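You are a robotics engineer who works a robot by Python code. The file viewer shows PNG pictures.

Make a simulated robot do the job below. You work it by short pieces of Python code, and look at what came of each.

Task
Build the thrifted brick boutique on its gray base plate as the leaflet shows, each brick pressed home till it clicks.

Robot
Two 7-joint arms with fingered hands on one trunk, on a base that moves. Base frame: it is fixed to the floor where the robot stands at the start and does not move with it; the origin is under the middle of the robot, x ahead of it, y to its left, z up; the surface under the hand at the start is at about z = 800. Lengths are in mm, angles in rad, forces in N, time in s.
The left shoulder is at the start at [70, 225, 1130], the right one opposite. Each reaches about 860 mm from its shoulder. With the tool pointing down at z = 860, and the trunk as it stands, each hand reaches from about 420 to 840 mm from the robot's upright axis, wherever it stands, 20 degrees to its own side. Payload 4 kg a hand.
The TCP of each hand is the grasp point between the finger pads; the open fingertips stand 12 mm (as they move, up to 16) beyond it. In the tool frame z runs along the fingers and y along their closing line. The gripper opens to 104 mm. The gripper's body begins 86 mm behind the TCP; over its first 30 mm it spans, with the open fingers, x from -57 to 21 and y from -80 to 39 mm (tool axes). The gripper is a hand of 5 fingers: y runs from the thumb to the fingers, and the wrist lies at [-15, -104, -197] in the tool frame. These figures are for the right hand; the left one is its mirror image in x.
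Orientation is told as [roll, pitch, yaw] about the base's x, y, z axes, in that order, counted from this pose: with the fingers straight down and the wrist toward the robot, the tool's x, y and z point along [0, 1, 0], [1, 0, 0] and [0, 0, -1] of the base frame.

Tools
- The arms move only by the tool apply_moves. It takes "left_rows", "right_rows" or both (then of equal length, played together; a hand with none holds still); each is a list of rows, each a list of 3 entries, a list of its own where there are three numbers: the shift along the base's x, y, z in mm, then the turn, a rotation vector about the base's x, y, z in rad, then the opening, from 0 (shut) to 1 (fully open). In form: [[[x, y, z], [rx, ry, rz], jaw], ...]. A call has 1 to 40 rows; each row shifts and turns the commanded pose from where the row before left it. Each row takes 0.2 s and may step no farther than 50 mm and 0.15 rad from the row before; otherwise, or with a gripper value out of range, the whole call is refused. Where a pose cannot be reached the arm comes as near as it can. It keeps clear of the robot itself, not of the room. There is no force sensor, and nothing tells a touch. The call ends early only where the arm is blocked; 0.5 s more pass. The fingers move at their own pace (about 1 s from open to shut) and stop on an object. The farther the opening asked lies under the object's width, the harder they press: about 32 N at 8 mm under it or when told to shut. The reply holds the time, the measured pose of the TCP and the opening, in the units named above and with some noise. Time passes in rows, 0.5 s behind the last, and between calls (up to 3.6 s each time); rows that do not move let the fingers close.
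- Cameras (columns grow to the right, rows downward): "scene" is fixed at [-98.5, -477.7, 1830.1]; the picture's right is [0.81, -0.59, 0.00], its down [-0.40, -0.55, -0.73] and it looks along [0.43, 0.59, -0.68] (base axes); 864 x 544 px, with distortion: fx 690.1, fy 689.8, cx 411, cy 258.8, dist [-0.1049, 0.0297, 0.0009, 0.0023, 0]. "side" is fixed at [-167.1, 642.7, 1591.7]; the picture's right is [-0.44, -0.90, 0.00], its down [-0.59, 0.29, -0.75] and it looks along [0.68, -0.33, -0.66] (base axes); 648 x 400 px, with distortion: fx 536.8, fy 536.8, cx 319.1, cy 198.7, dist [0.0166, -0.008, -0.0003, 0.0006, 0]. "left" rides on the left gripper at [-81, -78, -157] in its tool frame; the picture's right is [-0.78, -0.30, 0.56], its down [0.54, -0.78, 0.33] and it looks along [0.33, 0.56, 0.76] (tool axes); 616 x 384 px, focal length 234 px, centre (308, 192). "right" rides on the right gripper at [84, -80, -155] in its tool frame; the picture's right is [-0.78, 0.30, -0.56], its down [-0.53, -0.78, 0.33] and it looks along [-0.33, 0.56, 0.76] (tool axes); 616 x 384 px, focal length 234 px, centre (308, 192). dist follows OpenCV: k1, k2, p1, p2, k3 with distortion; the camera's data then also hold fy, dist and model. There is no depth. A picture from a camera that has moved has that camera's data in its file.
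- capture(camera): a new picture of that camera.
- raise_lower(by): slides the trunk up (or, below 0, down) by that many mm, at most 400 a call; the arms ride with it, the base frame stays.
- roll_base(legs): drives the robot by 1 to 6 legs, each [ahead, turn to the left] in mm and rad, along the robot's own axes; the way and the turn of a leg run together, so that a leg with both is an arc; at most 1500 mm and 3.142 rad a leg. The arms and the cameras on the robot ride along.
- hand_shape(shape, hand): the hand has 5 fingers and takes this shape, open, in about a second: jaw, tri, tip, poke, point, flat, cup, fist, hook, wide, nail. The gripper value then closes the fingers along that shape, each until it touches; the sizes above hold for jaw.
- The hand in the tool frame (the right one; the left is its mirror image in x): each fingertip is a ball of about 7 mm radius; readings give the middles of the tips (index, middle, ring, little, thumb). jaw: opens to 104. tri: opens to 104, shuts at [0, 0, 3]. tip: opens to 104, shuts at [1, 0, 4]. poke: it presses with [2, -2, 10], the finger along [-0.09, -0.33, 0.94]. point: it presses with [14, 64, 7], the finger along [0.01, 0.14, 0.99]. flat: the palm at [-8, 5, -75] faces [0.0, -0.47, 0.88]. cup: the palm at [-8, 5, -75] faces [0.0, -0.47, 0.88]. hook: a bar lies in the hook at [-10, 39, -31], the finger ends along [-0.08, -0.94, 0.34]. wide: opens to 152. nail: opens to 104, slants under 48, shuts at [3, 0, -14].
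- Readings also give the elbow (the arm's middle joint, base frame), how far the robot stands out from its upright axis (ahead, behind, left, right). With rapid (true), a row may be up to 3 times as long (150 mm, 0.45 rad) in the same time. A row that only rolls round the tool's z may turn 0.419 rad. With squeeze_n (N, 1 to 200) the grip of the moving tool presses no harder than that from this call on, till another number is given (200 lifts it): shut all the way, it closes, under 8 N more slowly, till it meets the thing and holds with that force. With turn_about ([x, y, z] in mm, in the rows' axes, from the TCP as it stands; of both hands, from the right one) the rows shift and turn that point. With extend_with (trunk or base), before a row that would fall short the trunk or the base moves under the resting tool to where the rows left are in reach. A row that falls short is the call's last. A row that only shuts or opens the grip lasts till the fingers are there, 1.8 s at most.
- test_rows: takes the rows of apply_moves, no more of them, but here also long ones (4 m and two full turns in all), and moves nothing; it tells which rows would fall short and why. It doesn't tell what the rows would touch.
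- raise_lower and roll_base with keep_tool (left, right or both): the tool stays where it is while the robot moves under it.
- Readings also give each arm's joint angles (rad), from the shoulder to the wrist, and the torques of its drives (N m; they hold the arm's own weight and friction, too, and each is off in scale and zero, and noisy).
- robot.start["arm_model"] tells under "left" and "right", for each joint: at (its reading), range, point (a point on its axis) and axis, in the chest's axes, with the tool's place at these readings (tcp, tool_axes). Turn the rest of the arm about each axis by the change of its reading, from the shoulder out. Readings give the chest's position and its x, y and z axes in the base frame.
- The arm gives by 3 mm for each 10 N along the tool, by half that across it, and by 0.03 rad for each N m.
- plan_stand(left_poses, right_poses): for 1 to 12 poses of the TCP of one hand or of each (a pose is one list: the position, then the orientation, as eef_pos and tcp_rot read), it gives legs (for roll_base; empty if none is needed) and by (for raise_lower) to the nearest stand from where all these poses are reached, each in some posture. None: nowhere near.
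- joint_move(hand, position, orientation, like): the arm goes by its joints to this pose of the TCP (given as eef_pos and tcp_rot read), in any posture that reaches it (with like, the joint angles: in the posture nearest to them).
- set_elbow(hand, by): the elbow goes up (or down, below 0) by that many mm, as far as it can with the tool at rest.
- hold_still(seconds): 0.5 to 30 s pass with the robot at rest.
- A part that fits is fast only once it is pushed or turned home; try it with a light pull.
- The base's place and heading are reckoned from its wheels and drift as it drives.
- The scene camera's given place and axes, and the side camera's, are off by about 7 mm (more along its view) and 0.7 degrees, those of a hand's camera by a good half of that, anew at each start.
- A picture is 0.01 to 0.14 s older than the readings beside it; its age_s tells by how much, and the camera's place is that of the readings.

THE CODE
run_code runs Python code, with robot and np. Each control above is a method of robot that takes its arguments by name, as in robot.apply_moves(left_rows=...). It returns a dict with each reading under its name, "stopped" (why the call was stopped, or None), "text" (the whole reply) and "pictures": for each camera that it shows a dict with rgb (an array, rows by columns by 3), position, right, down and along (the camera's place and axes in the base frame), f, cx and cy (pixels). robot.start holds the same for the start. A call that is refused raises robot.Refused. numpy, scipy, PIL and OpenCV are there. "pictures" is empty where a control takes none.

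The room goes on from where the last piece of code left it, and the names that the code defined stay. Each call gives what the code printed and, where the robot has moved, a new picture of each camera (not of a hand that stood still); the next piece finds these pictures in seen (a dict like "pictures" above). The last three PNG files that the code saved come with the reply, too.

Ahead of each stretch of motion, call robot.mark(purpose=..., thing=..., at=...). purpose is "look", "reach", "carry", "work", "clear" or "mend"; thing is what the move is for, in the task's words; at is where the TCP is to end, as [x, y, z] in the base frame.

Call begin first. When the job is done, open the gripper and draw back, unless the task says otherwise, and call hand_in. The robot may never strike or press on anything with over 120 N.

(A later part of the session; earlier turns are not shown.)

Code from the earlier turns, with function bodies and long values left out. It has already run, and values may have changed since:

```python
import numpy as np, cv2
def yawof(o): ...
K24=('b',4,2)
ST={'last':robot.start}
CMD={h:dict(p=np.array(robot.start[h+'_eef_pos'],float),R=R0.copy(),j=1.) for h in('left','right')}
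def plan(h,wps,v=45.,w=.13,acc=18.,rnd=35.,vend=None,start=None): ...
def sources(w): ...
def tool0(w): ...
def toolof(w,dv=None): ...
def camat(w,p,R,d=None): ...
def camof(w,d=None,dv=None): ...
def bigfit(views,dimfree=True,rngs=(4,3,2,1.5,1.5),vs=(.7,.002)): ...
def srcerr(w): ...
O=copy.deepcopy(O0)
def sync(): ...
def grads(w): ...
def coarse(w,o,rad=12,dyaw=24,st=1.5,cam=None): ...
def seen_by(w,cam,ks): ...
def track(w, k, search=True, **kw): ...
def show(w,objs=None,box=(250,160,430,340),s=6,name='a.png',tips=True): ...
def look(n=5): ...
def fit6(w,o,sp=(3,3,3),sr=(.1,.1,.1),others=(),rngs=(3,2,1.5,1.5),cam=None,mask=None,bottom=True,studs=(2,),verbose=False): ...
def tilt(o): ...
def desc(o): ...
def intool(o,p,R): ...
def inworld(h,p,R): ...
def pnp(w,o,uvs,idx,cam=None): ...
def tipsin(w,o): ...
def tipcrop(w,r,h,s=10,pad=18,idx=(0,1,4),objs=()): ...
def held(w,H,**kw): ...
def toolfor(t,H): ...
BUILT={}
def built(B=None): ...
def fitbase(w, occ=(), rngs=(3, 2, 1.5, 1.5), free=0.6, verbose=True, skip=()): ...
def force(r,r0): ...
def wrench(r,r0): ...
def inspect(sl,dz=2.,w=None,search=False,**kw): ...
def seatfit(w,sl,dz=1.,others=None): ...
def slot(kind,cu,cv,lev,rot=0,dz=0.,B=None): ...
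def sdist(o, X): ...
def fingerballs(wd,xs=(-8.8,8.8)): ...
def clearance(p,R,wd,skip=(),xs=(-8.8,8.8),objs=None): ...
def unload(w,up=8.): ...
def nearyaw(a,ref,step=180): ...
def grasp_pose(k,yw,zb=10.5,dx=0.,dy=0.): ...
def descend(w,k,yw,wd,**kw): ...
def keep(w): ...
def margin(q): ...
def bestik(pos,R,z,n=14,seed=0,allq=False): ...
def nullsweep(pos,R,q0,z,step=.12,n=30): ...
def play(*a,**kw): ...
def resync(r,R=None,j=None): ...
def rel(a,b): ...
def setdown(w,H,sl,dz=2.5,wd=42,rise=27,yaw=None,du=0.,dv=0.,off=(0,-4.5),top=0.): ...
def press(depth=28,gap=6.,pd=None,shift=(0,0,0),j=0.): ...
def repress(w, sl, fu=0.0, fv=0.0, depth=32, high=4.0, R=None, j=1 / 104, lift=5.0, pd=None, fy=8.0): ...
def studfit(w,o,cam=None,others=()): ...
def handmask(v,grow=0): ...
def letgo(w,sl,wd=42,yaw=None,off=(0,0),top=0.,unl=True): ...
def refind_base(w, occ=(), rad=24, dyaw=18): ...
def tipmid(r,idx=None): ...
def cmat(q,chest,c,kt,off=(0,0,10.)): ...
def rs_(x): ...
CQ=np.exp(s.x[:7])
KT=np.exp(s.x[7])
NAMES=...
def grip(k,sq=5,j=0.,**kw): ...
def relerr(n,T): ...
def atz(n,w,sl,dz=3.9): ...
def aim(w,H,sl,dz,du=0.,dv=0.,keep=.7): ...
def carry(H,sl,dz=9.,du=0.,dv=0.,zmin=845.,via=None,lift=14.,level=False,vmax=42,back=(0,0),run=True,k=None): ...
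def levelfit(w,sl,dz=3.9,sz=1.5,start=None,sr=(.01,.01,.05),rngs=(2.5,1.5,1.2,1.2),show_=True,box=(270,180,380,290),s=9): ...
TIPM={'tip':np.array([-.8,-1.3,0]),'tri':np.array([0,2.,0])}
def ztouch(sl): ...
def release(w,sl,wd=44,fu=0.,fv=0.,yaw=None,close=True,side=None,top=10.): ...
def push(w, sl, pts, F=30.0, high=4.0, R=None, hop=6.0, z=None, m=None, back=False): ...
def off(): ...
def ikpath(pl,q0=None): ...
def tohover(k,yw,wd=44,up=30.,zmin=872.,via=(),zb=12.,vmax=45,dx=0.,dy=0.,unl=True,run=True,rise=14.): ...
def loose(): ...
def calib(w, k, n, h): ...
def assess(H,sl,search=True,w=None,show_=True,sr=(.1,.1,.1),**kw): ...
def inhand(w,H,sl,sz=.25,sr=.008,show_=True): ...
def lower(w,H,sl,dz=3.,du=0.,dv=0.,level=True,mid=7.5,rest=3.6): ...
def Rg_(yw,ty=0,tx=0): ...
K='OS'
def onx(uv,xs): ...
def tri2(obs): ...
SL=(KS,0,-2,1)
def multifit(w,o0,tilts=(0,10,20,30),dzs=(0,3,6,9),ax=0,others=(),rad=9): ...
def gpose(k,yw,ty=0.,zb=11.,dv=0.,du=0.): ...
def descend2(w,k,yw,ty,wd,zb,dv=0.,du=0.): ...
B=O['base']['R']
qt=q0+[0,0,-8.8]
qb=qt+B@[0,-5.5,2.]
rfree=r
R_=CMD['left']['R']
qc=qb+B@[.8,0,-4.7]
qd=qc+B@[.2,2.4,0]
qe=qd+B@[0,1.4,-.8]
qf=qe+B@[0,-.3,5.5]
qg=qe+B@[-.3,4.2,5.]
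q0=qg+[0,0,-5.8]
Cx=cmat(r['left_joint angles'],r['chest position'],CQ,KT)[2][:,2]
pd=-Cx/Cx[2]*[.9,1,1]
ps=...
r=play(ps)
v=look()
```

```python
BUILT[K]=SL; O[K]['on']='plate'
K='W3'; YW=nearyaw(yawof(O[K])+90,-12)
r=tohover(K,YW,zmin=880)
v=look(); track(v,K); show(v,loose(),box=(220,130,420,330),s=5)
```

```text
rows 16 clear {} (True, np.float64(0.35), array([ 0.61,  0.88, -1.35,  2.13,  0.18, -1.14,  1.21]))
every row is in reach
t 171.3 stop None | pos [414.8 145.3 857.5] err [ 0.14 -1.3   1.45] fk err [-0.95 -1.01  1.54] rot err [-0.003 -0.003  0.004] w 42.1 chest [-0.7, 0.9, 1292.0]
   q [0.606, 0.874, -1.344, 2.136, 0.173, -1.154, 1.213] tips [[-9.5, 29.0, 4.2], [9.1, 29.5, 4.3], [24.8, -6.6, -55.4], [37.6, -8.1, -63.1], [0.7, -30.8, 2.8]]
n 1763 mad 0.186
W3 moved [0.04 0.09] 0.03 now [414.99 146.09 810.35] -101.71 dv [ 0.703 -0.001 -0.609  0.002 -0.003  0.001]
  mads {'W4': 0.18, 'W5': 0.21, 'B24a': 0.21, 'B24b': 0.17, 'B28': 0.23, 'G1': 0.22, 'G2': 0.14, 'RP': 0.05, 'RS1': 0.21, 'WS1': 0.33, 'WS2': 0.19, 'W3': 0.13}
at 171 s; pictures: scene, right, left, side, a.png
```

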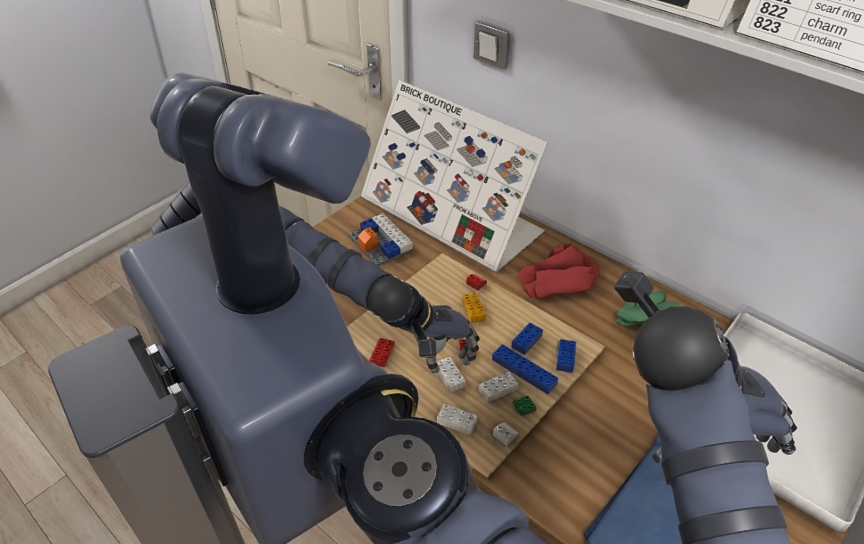

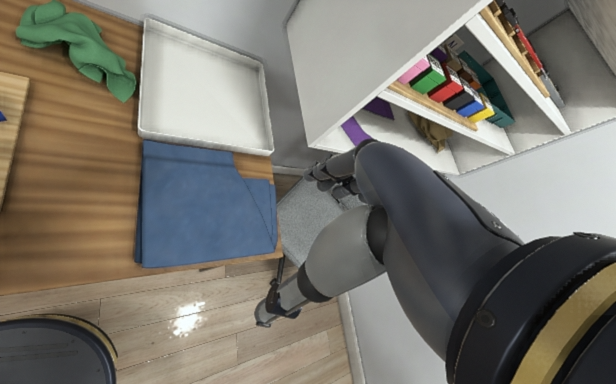

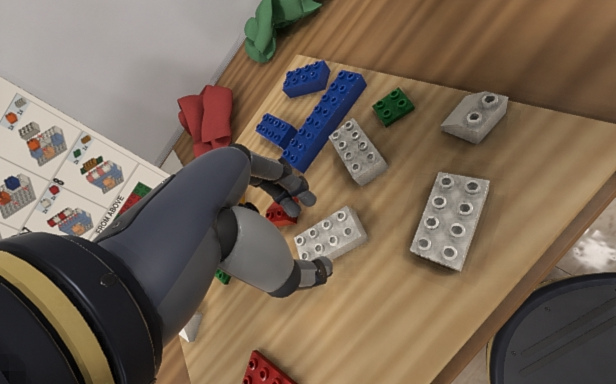

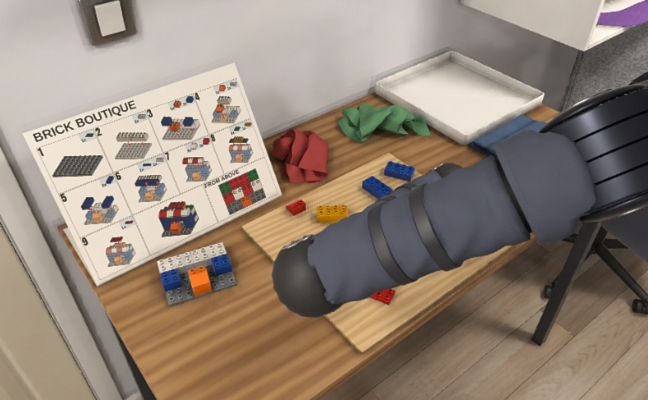

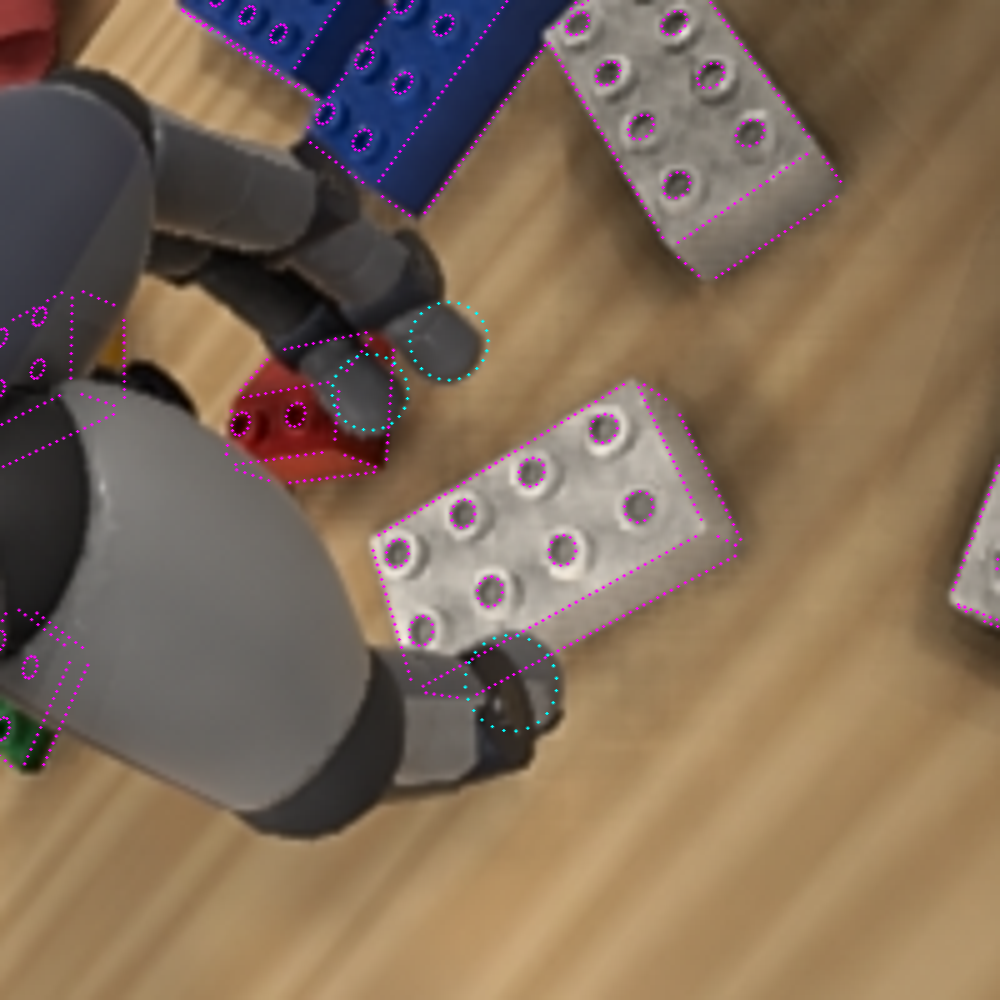

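```python
r=descend(v,K,YW,44,zb=11.)
v=look(); p0=O[K]['p'].copy(); track(v,K,rad=4.5,dyaw=9); tp=np.array(tipsin(v,O[K])); print(tp)
assert np.linalg.norm(O[K]['p']-p0)<1.5 and abs(tp[2,0])<2.5 and abs(tp[0,1]+tp[2,1])<5
v,n,H=grip(K)
```

```text
clear {}
t 172.4 stop None | pos [415.7 146.  825.4] err [ 0.75 -0.98  0.44] fk err [-0.44 -1.16  1.63] rot err [-0.003 -0.003  0.004] w 42.1 chest [-0.7, 0.9, 1292.0]
   q [0.56, 0.846, -1.354, 2.051, 0.115, -1.087, 1.227] tips [[-9.5, 29.0, 4.2], [9.1, 29.5, 4.3], [24.8, -6.6, -55.4], [37.6, -8.1, -63.1], [0.7, -30.8, 2.8]]
n 1730 mad 0.18
W3 moved [ 0.04 -0.  ] -0.02 now [415.03 146.09 810.35] -101.73 dv [ 0.265 -0.368 -0.003  0.002 -0.002  0.001]
  mads {'W4': 0.18, 'W5': 0.2, 'B24a': 0.2, 'B24b': 0.16, 'B28': 0.19, 'G2': 0.18, 'RP': 0.12, 'RS1': 0.2, 'WS1': 0.24, 'WS2': 0.19, 'W3': 0.11}
[[ 10.5  29.9  11.4]
 [ -8.1  30.3  11.3]
 [  0.6 -29.9  12.6]]
t 173.5 stop None | pos [415.7 146.  825.5] err [ 0.75 -0.98  0.54] fk err [-0.42 -1.31  1.6 ] rot err [-0.003 -0.003  0.004] w 27.4 chest [-0.6, 0.9, 1292.0]
   q [0.56, 0.845, -1.354, 2.051, 0.115, -1.089, 1.227] tips [[-9.4, 19.0, 3.5], [8.3, 21.5, 4.1], [24.9, -7.5, -57.0], [36.0, -8.6, -62.7], [-0.2, -21.8, 3.0]]
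held p [414.1  146.48 810.45] yaw -102.36 tilt [0.08 0.12] sd [0.22 0.29 0.46 0.4  0.34 0.25] mad 0.11 n 151
   in tool [ 1.41 -1.92 15.49] tips in brick [[10.4, 21.1, 12.1], [-7.3, 23.3, 11.4], [1.9, -19.9, 12.4]]
at 174 s; pictures: scene, left, side, a.png
```

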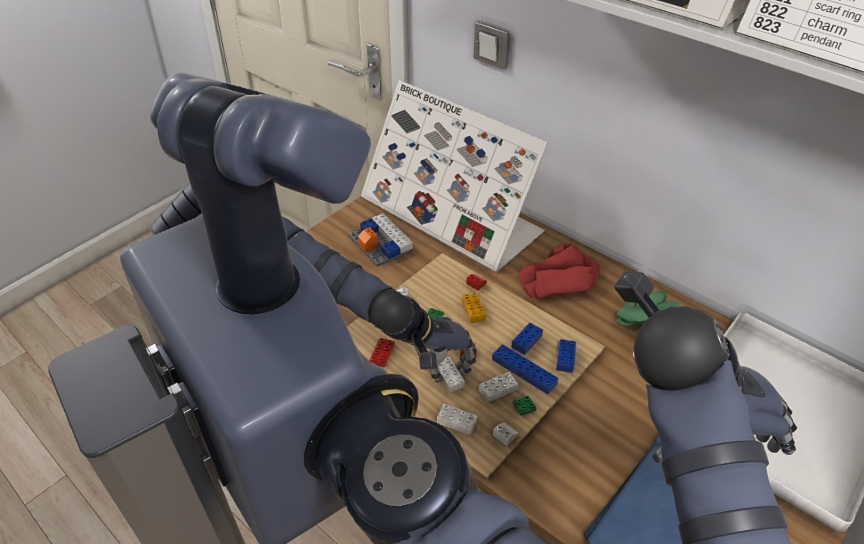

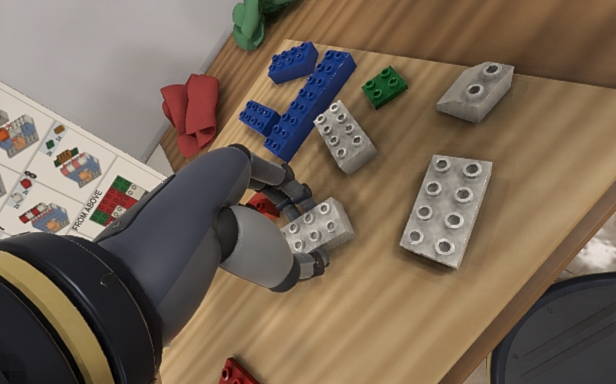

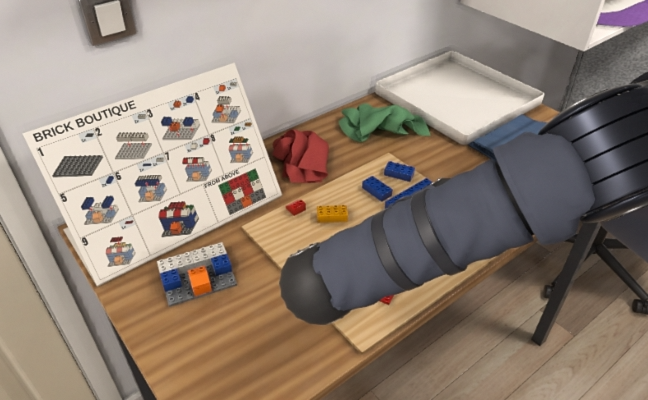

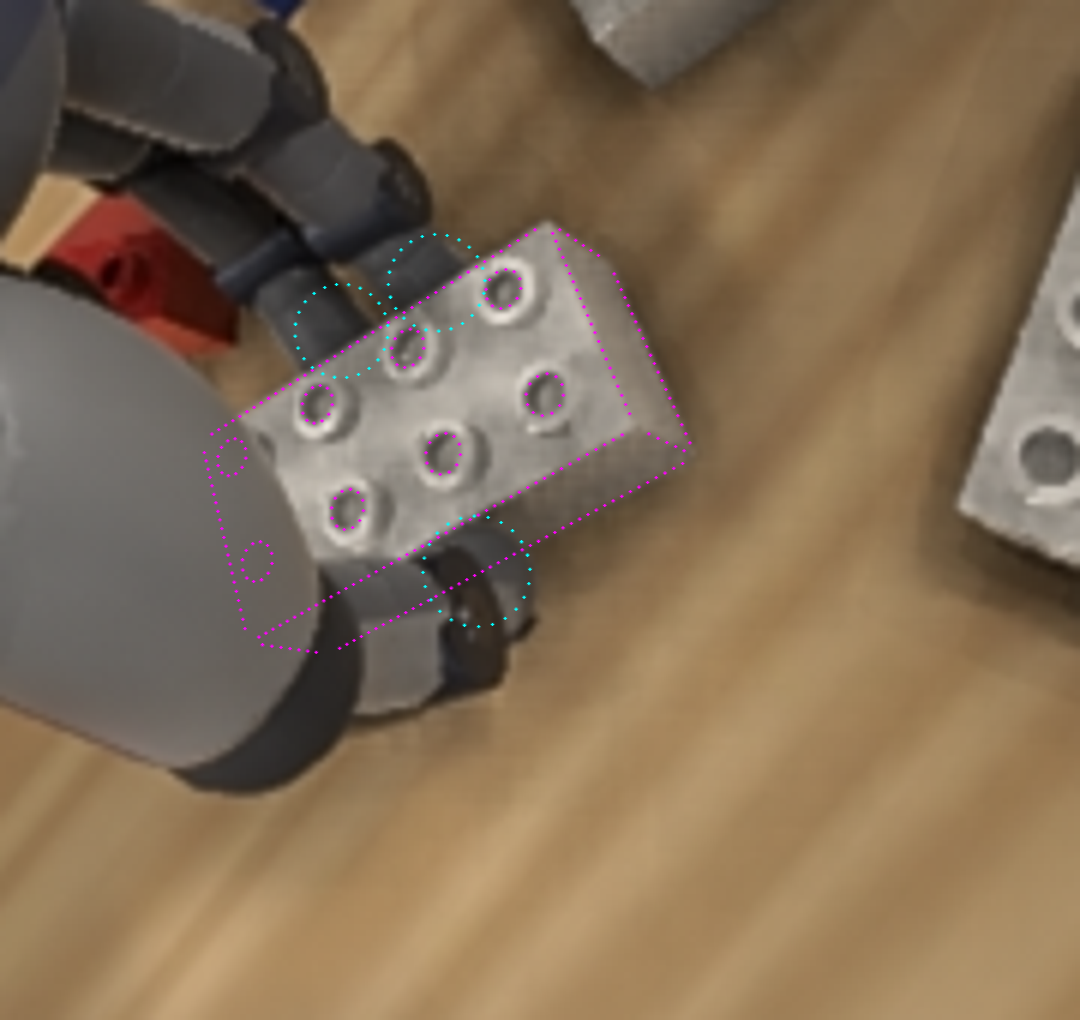

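```python
H=calib(v,K,n,H); HT=H
SL=(K24,0,2,1)
r=carry(HT,SL,dz=15,zmin=862,level=True); rfree=r
v,n,H=assess(HT,SL)
```

```text
n 1689 mad 0.181
W3 moved [0.01 0.06] -0.04 now [414.11 146.54 810.35] -102.4 dv [ 0.261 -0.3    0.029  0.002 -0.002  0.001]
  mads {'W4': 0.19, 'W5': 0.19, 'B24a': 0.19, 'B24b': 0.16, 'B28': 0.21, 'G2': 0.16, 'RP': 0.1, 'RS1': 0.16, 'WS1': 0.45, 'WS2': 0.2, 'W3': 0.11}
in tool [ 1.41 -1.91 15.62] bias [0.   0.03 0.16]
rows 17 yaw [ 0.   0.  -1.9] every row is in reach
left fingertips at the last pose, as now bent (base frame): [[585.0, 540.0, 854.0], [587.0, 558.0, 854.0], [559.0, 575.0, 915.0], [558.0, 586.0, 921.0], [543.0, 550.0, 855.0]]
t 177.3 stop None | pos [565.6 549.6 857.9] err [ 0.2  -1.78  0.6 ] fk err [-1.02 -0.21  0.38] rot err [-0.003  0.001  0.001] w 26.8 chest [-0.6, 1.1, 1292.0]
   q [0.857, 1.147, -1.292, 1.061, 1.698, -0.473, -0.286] tips [[-9.4, 19.0, 3.5], [8.3, 21.5, 4.1], [25.7, -5.7, -63.4], [36.8, -6.1, -70.1], [-0.2, -21.8, 3.0]]
base moved [-0.26  0.25] -0.07 dv [ 0.182 -0.175 -0.821  0.002 -0.001  0.   ] mads {'base': (286, 0.22), 'W1': (125, 0.36), 'W2': (3, 0.71), 'O22': (43, 0.27), 'B22a': (127, 0.27), 'B22b': (67, 0.19), 'OS': (123, 0.25)}
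held p [563.22 551.35 841.54] yaw -93.24 tilt [-0.38  0.14] sd [0.21 0.3  0.47 0.41 0.37 0.27] mad 0.14 n 152
   in tool [ 1.34 -2.12 15.48] tips in brick [[10.2, 21.3, 12.1], [-7.6, 23.4, 11.5], [2.0, -19.7, 12.4]]
   off slot, plate axes (u,v,z) [ 1.13 -0.3  14.56] turn [-0.38  0.14 -0.28]
   tool err [-0.08 -1.44 -0.28] [0.    0.001 0.001]
at 177 s; pictures: scene, left, side, a.png
```

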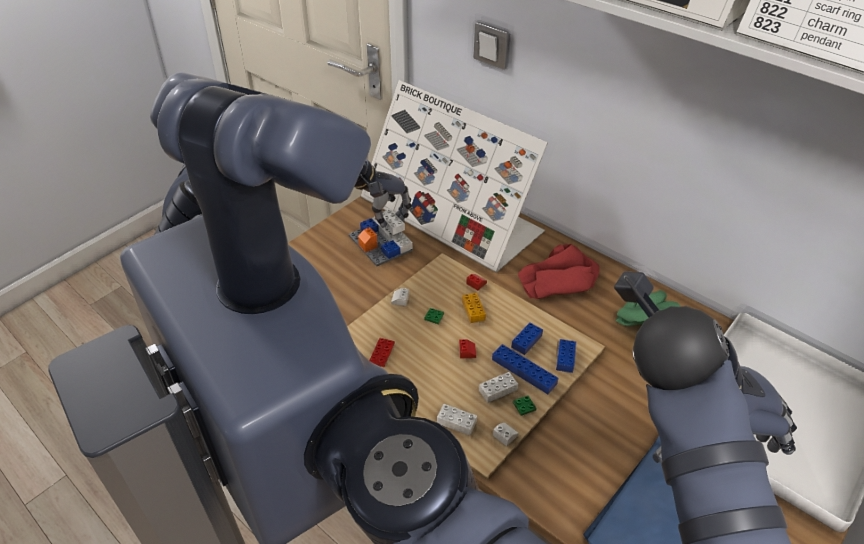

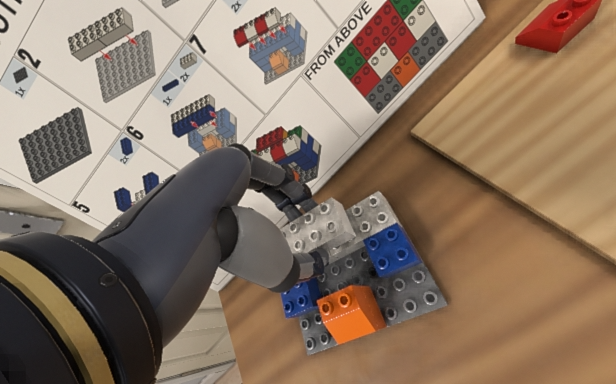

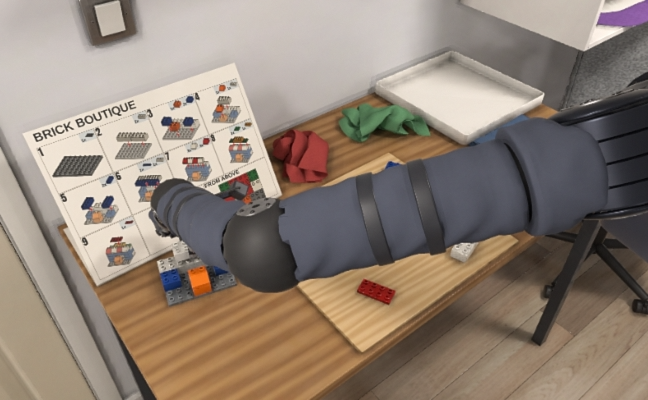

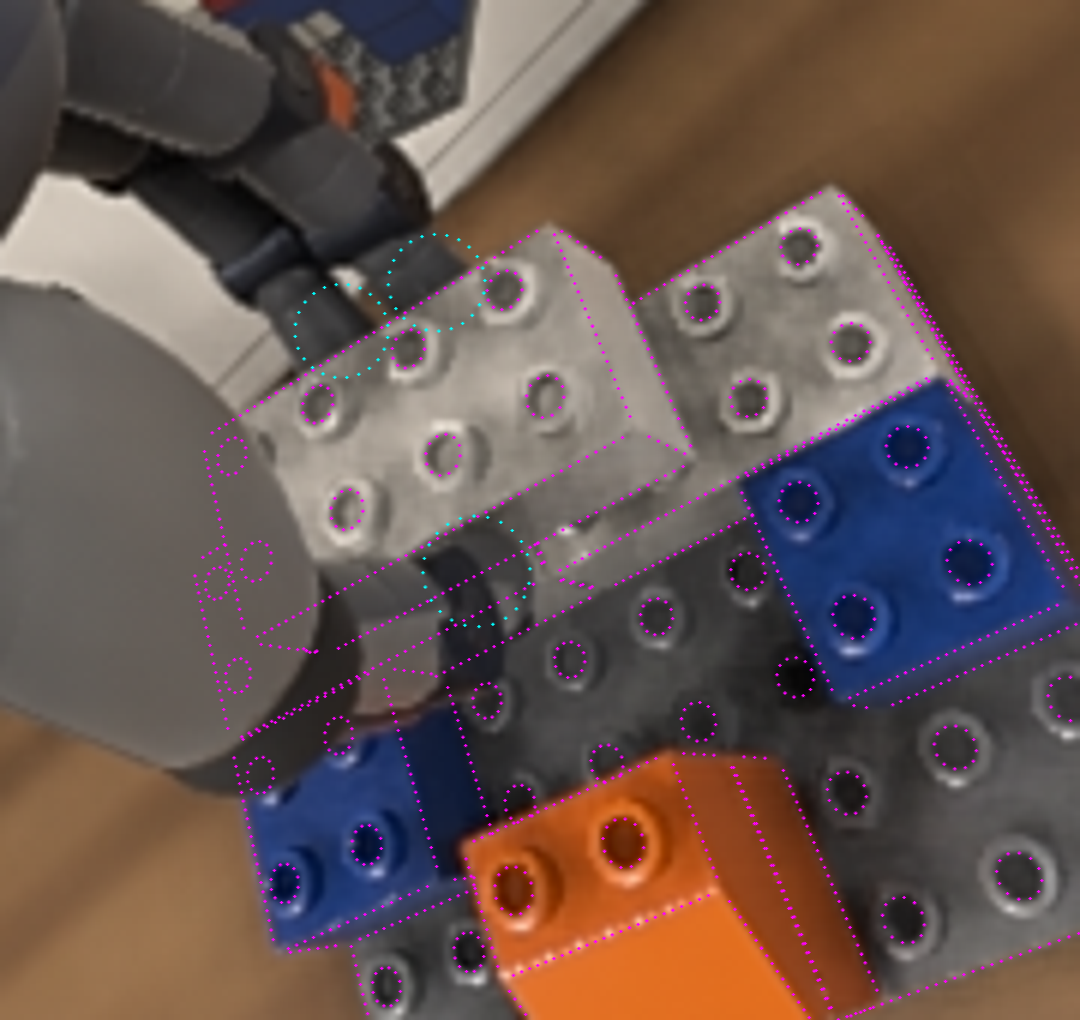

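```python
v,n,H2=lower(v,H,SL,dz=2.8,mid=8,rest=3.9); print(studfit(v,slot(*SL,dz=3.9),others=built()))
```

```text
t 178.4 stop None | pos [566.7 550.9 846.6] err [ 0.94 -1.6   1.06] fk err [-0.75 -0.55  2.11] rot err [-0.001  0.001  0.005] w 26.8 chest [-0.6, 1.1, 1292.0]
   q [0.84, 1.126, -1.286, 1.031, 1.707, -0.457, -0.297] tips [[-9.4, 19.0, 3.5], [8.3, 21.5, 4.1], [25.7, -5.7, -63.4], [36.8, -6.1, -70.1], [-0.2, -21.8, 3.0]]
force [-0.2  0.1  1.1]
base moved [ 0.19 -0.04] -0.11 dv [-0.129  0.029 -0.432  0.002 -0.001  0.   ] mads {'base': (276, 0.26), 'W1': (123, 0.29), 'W2': (1, 0.71), 'O22': (47, 0.12), 'B22a': (131, 0.27), 'B22b': (61, 0.16), 'OS': (129, 0.25)}
level fit p [563.55 552.22 831.19] yaw -93.00 tilt [-0.01  0.  ] sd [0.21 0.28 0.46 0.34 0.32 0.27] mad 0.12 n 153
   off slot, plate axes (u,v,z) [ 0.15 -0.2   4.22] turn [-0.01  0.    0.07]
   if it rests at 3.9 : [-0.02 -0.05  3.9 ]
in tool [ 1.41 -1.95 15.27]
{(1, -1): [-0.03, -0.05], (3, -1): [0.1, -0.05]}
at 178 s; pictures: scene, left, side, a.png
```

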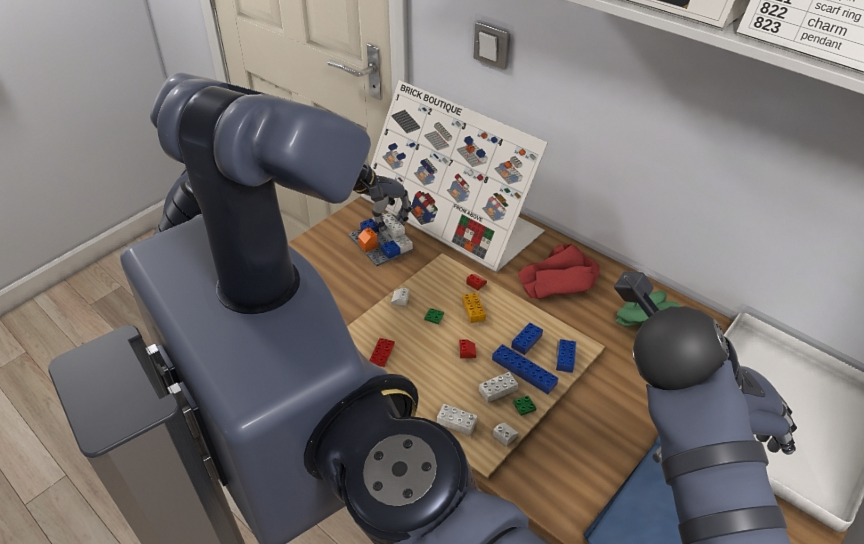

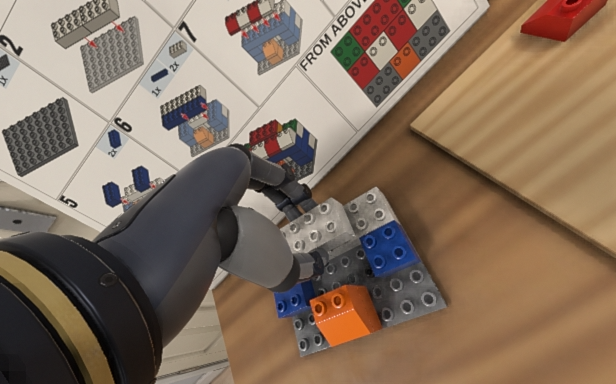

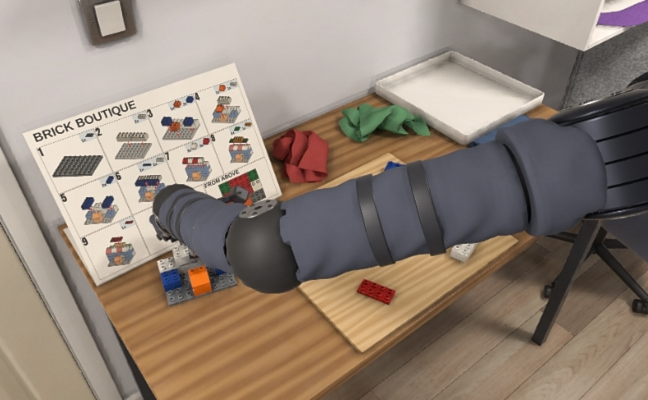

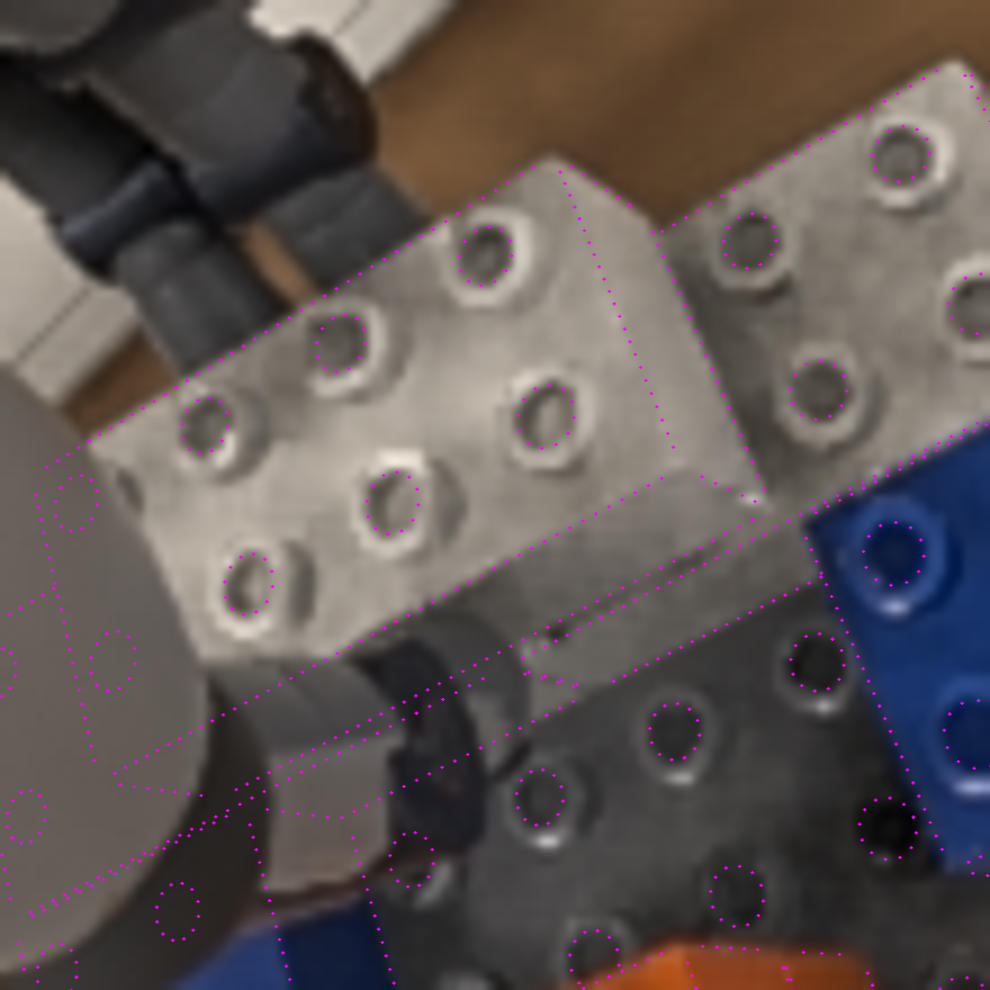

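```python
def check(w,sl,dz=3.9,tol=.8):
    fitbase(w,[slot(*sl,dz=dz)]); n=levelfit(w,sl,dz); e=atz(n,w,sl,dz); sf=studfit(w,slot(*sl,dz=dz),others=built()); print(sf)
    m=np.mean(list(sf.values()),0) if sf else e[:2]
    return min(np.abs(e[:2]).max(),np.abs(m).max())<tol
def after(sl):
    w=look(); fitbase(w,[slot(*sl)]); n=levelfit(w,sl,0.,sr=(.05,.05,.05),sz=3); seatfit(w,sl); print(tipsin(w,slot(*sl)),studfit(w,slot(*sl),others=built())); return w,n
TIPM['tri']=np.array([.4,2.6,0])
r=release(v,SL,44,fv=-7.,side=-1.5); rfree=r
v=look(); assert check(v,SL)
r=push(v,SL,[(0,-7.),(0,6.5)],F=31)
v,n=after(SL)
```

```text
t 182.5 stop None | pos [555.2 553.6 870.7] err [ 0.85 -0.09  0.31] fk err [ 0.12 -1.2   1.83] rot err [ 0.001 -0.001  0.001] w 0.0 chest [-0.6, 1.1, 1292.0]
   q [0.85, 1.203, -1.278, 1.134, 1.691, -0.483, -0.281] tips [[-9.5, 2.7, 3.8], [10.2, 3.1, 4.2], [24.8, -6.3, -55.3], [35.0, -9.6, -61.7], [-0.6, -7.2, 2.9]]
base moved [-0.07  0.38] -0.04 dv [ 0.046 -0.265 -0.473  0.003 -0.     0.   ] mads {'base': (276, 0.18), 'W1': (116, 0.31), 'W2': (14, 0.27), 'O22': (42, 0.57), 'B22a': (119, 0.2), 'B22b': (88, 0.13), 'OS': (113, 0.28)}
level fit p [564.06 552.96 830.06] yaw -93.53 tilt [-0.22 -0.19] sd [0.24 0.42 0.82 0.39 0.42 0.39] mad 0.20 n 136
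   off slot, plate axes (u,v,z) [-0.27  0.35  3.08] turn [-0.22 -0.19 -0.41]
   if it rests at 3.9 : [ 0.1  -0.05  3.9 ]
   if it rests at 3.9 : [ 0.1  -0.05  3.9 ]
{(3, -1): [0.23, -0.82], (3, 1): [-0.13, -0.62]}
t 186.0 stop None | pos [566.9 551.8 860.6] err [ 7.04 -2.86 21.29] fk err [ 5.52 -4.43 19.15] rot err [-0.002 -0.03   0.008] w 0.0 chest [-3.1, -4.5, 1292.4]
   q [0.803, 1.138, -1.21, 1.035, 1.747, -0.466, -0.379] tips [[-8.2, 1.3, 2.5], [8.0, 2.3, 2.2], [25.1, -4.9, -64.5], [37.2, -5.6, -68.6], [0.0, -6.4, 3.0]]
force [ 2.5 -1.4 31.2] rows 16
base moved [ 0.41 -0.68] 0.05 dv [-0.282  0.471  0.087  0.004  0.001 -0.   ] mads {'base': (281, 0.22), 'W1': (124, 0.32), 'W2': (31, 0.36), 'O22': (47, 0.3), 'B22a': (126, 0.27), 'B22b': (114, 0.16), 'OS': (123, 0.22)}
level fit p [562.73 551.62 829.05] yaw -93.15 tilt [-0.06  0.31] sd [0.23 0.32 0.74 0.39 0.42 0.23] mad 0.17 n 176
   off slot, plate axes (u,v,z) [ 0.52 -1.35  2.07] turn [-0.06  0.31 -0.09]
   if it rests at 0.0 : [-0.47 -0.34  0.  ]
   seat dz -0.55 tilt [ 0.6 -0.3] mad 0.18 | level: dz -0.83 mad 0.24 n 176
[[8.6, 3.3, 30.5], [-7.6, 4.2, 30.9], [0.5, -4.4, 29.8]] {(3, -1): [0.04, -0.51], (3, 1): [-0.1, -0.36]}
at 186 s; pictures: scene, right, left, side, a.png
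```

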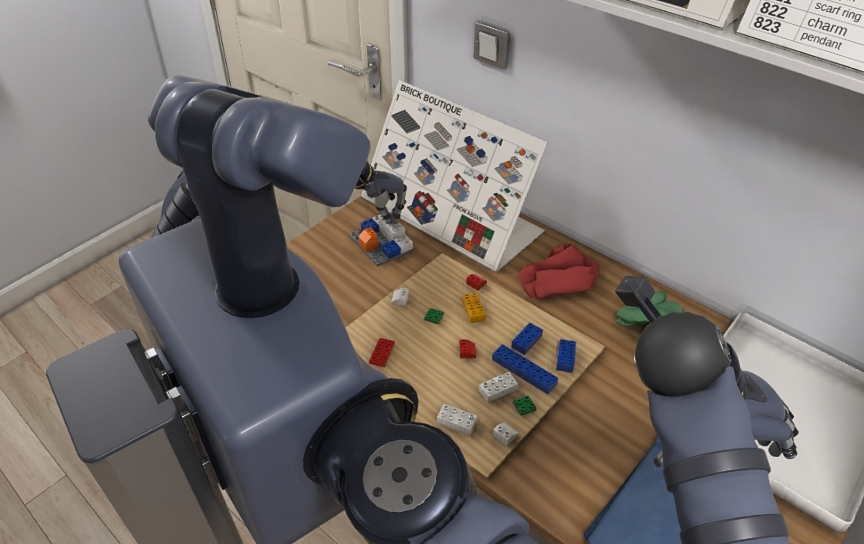

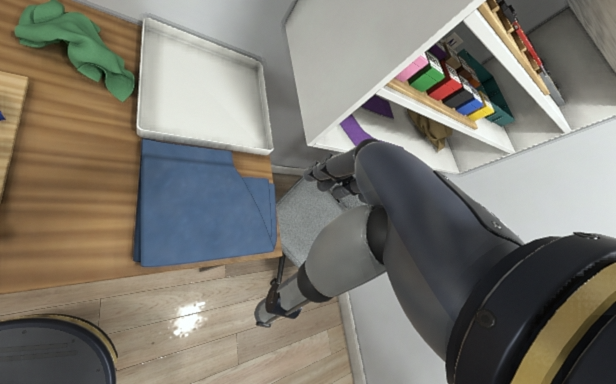

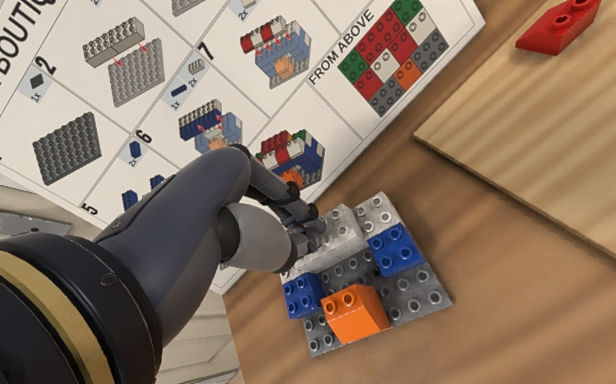

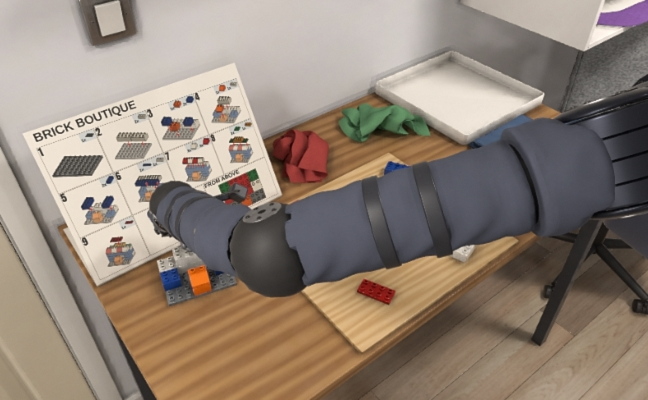

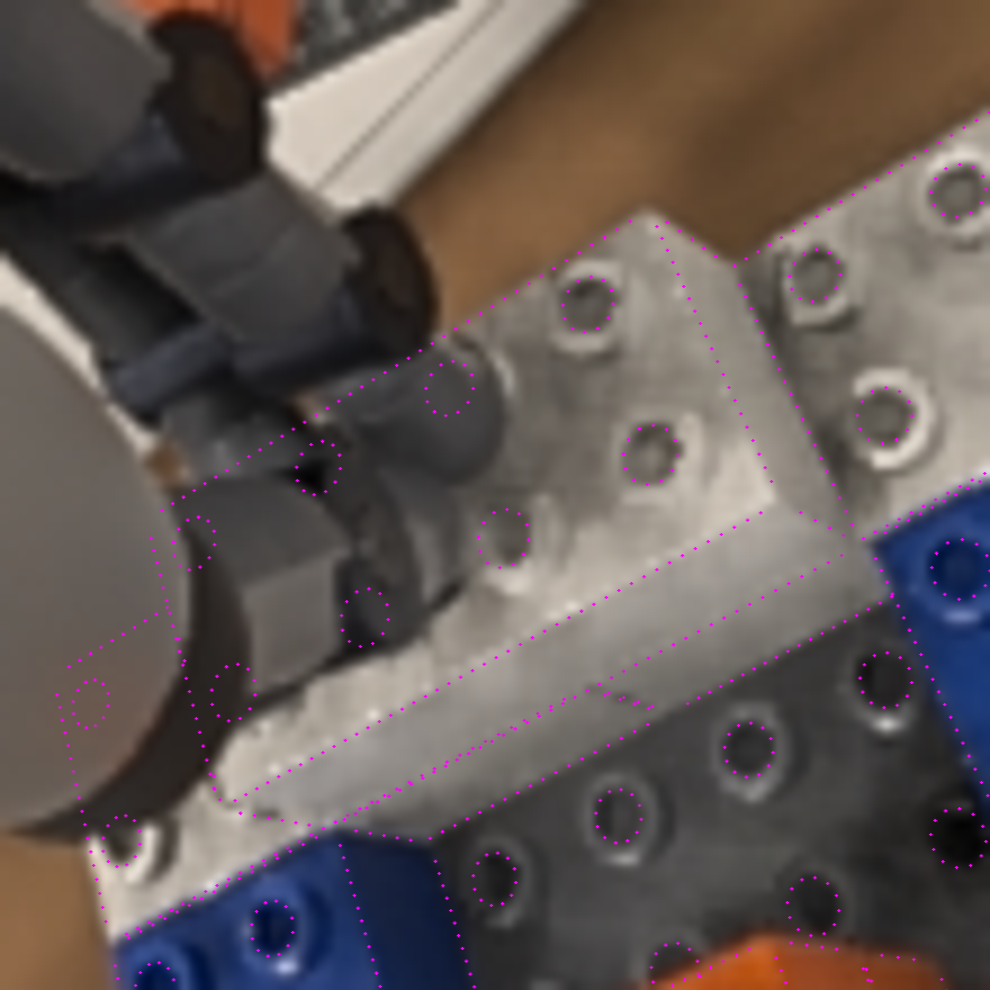

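```python
BUILT[K]=SL; O[K]['on']='plate'
K='B24b'; YW=nearyaw(yawof(O[K]),41)
r=tohover(K,YW,wd=76,zmin=880,zb=11.)
v=look(); track(v,K); show(v,loose(),box=(220,110,440,330),s=5)
```

```text
rows 18 clear {'B28': 8.7} (True, np.float64(0.45), array([ 0.97,  0.09, -1.34,  1.08,  0.32, -1.52,  1.74]))
every row is in reach
t 190.0 stop None | pos [620.5  48.7 854.9] err [-0.25 -1.2  -0.15] fk err [ 0.17 -1.41  0.22] rot err [0.001 0.001 0.005] w 77.3 chest [0.6, -0.4, 1291.3]
   q [0.965, 0.082, -1.333, 1.075, 0.316, -1.527, 1.742] tips [[-9.6, 44.6, 3.5], [9.3, 44.4, 4.1], [25.7, -6.9, -54.7], [37.3, -8.9, -62.3], [0.0, -45.6, 3.4]]
n 744 mad 0.153
B24b moved [ 0.22 -0.19] -0.21 now [621.27  49.11 810.35] -139.39 dv [ 0.448  1.178  1.035 -0.001 -0.     0.001]
  mads {'W4': 0.13, 'B24a': 0.15, 'B28': 0.23, 'RS1': 0.14, 'B24b': 0.1}
at 190 s; pictures: scene, right, left, side, a.png
```

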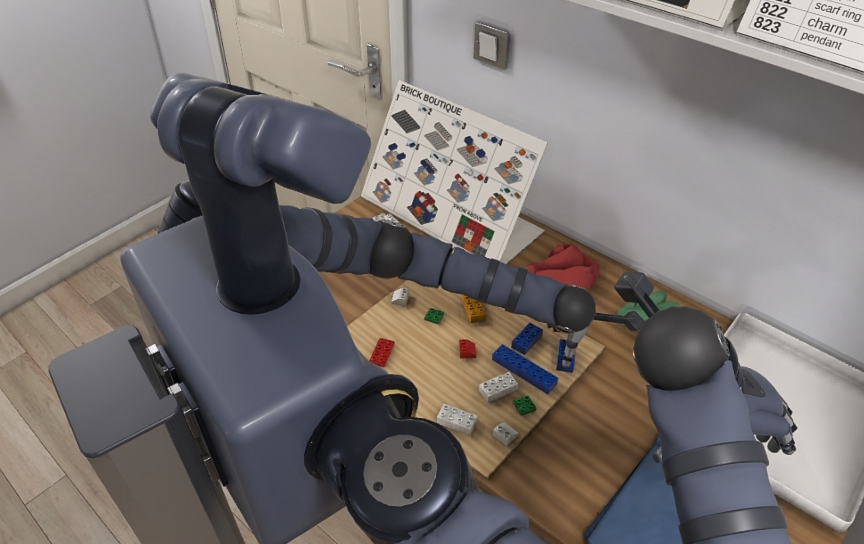

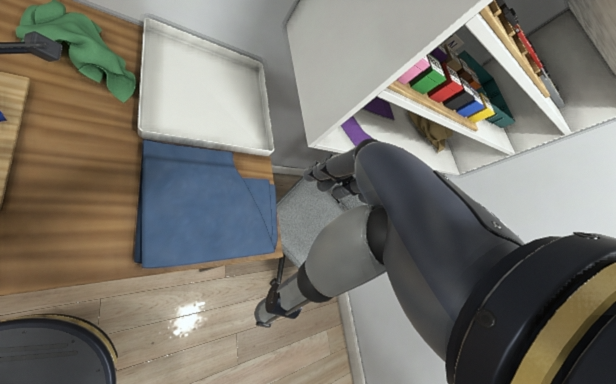

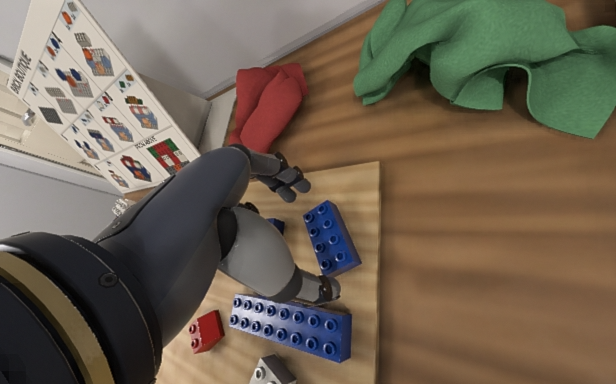

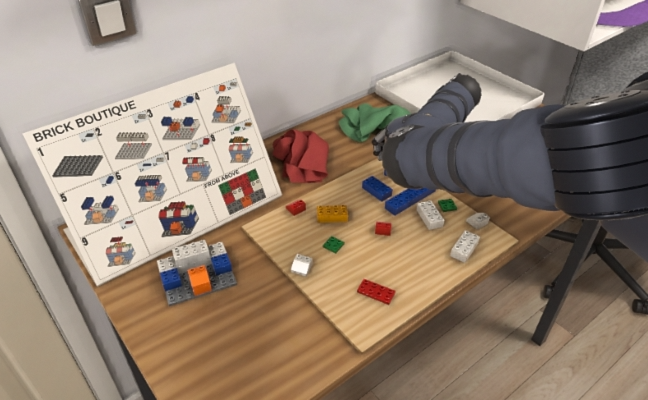

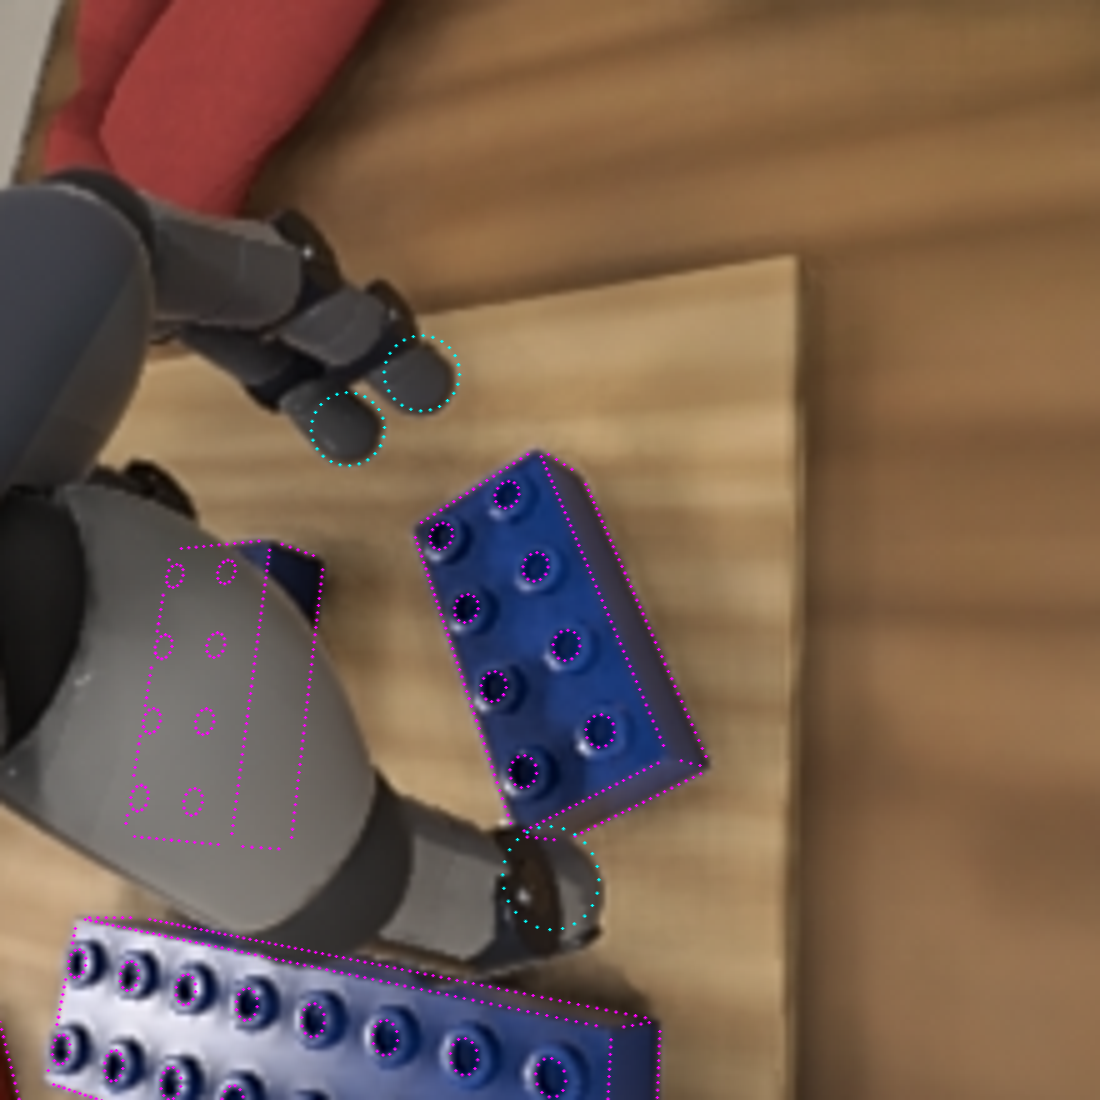

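```python
YW=nearyaw(yawof(O[K]),41)
r=descend(v,K,YW,76,zb=11.)
v=look(); p0=O[K]['p'].copy(); track(v,K,rad=4.5,dyaw=9); tp=np.array(tipsin(v,O[K])); print(tp)
assert np.linalg.norm(O[K]['p']-p0)<1.5 and abs(tp[2,1])<2.5 and abs(tp[0,0]+tp[2,0])<5
v,n,H=grip(K)
```

```text
clear {'B28': 8.8}
t 191.1 stop None | pos [621.1  48.3 825.1] err [-0.07 -1.26  0.46] fk err [ 0.68 -2.28  1.12] rot err [0.002 0.002 0.   ] w 77.3 chest [0.7, -0.5, 1291.3]
   q [0.932, 0.049, -1.344, 0.981, 0.286, -1.445, 1.745] tips [[-9.6, 44.6, 3.5], [9.3, 44.4, 4.1], [25.7, -6.9, -54.7], [37.3, -8.9, -62.3], [0.0, -45.6, 3.4]]
n 695 mad 0.169
B24b moved [ 0.05 -0.1 ] -0.03 now [621.32  49.01 810.35] -139.42 dv [ 0.086  0.803  0.605 -0.001  0.001  0.001]
  mads {'B24a': 0.24, 'B28': 0.22, 'RS1': 0.13, 'B24b': 0.11}
[[-44.5  10.1  12.1]
 [-44.3  -8.8  11.5]
 [ 45.7   0.7  12.3]]
t 192.4 stop None | pos [621.2  48.4 825.4] err [ 0.03 -1.16  0.76] fk err [ 0.53 -2.93  1.45] rot err [0.004 0.    0.   ] w 60.9 chest [0.7, -0.4, 1291.3]
   q [0.932, 0.049, -1.344, 0.983, 0.286, -1.445, 1.745] tips [[-8.6, 35.2, 3.0], [9.5, 36.2, 3.3], [24.5, -7.1, -56.9], [36.6, -8.8, -62.5], [0.0, -38.5, 2.8]]
held p [619.67  47.08 810.11] yaw -138.50 tilt [ 0.34 -0.06] sd [0.28 0.2  0.36 0.27 0.42 0.22] mad 0.08 n 216
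   in tool [ 0.38 -2.27 16.23] tips in brick [[-37.3, 9.6, 13.2], [-38.6, -8.5, 13.0], [36.2, -0.1, 13.4]]
at 192 s; pictures: scene, left, side, a.png
```

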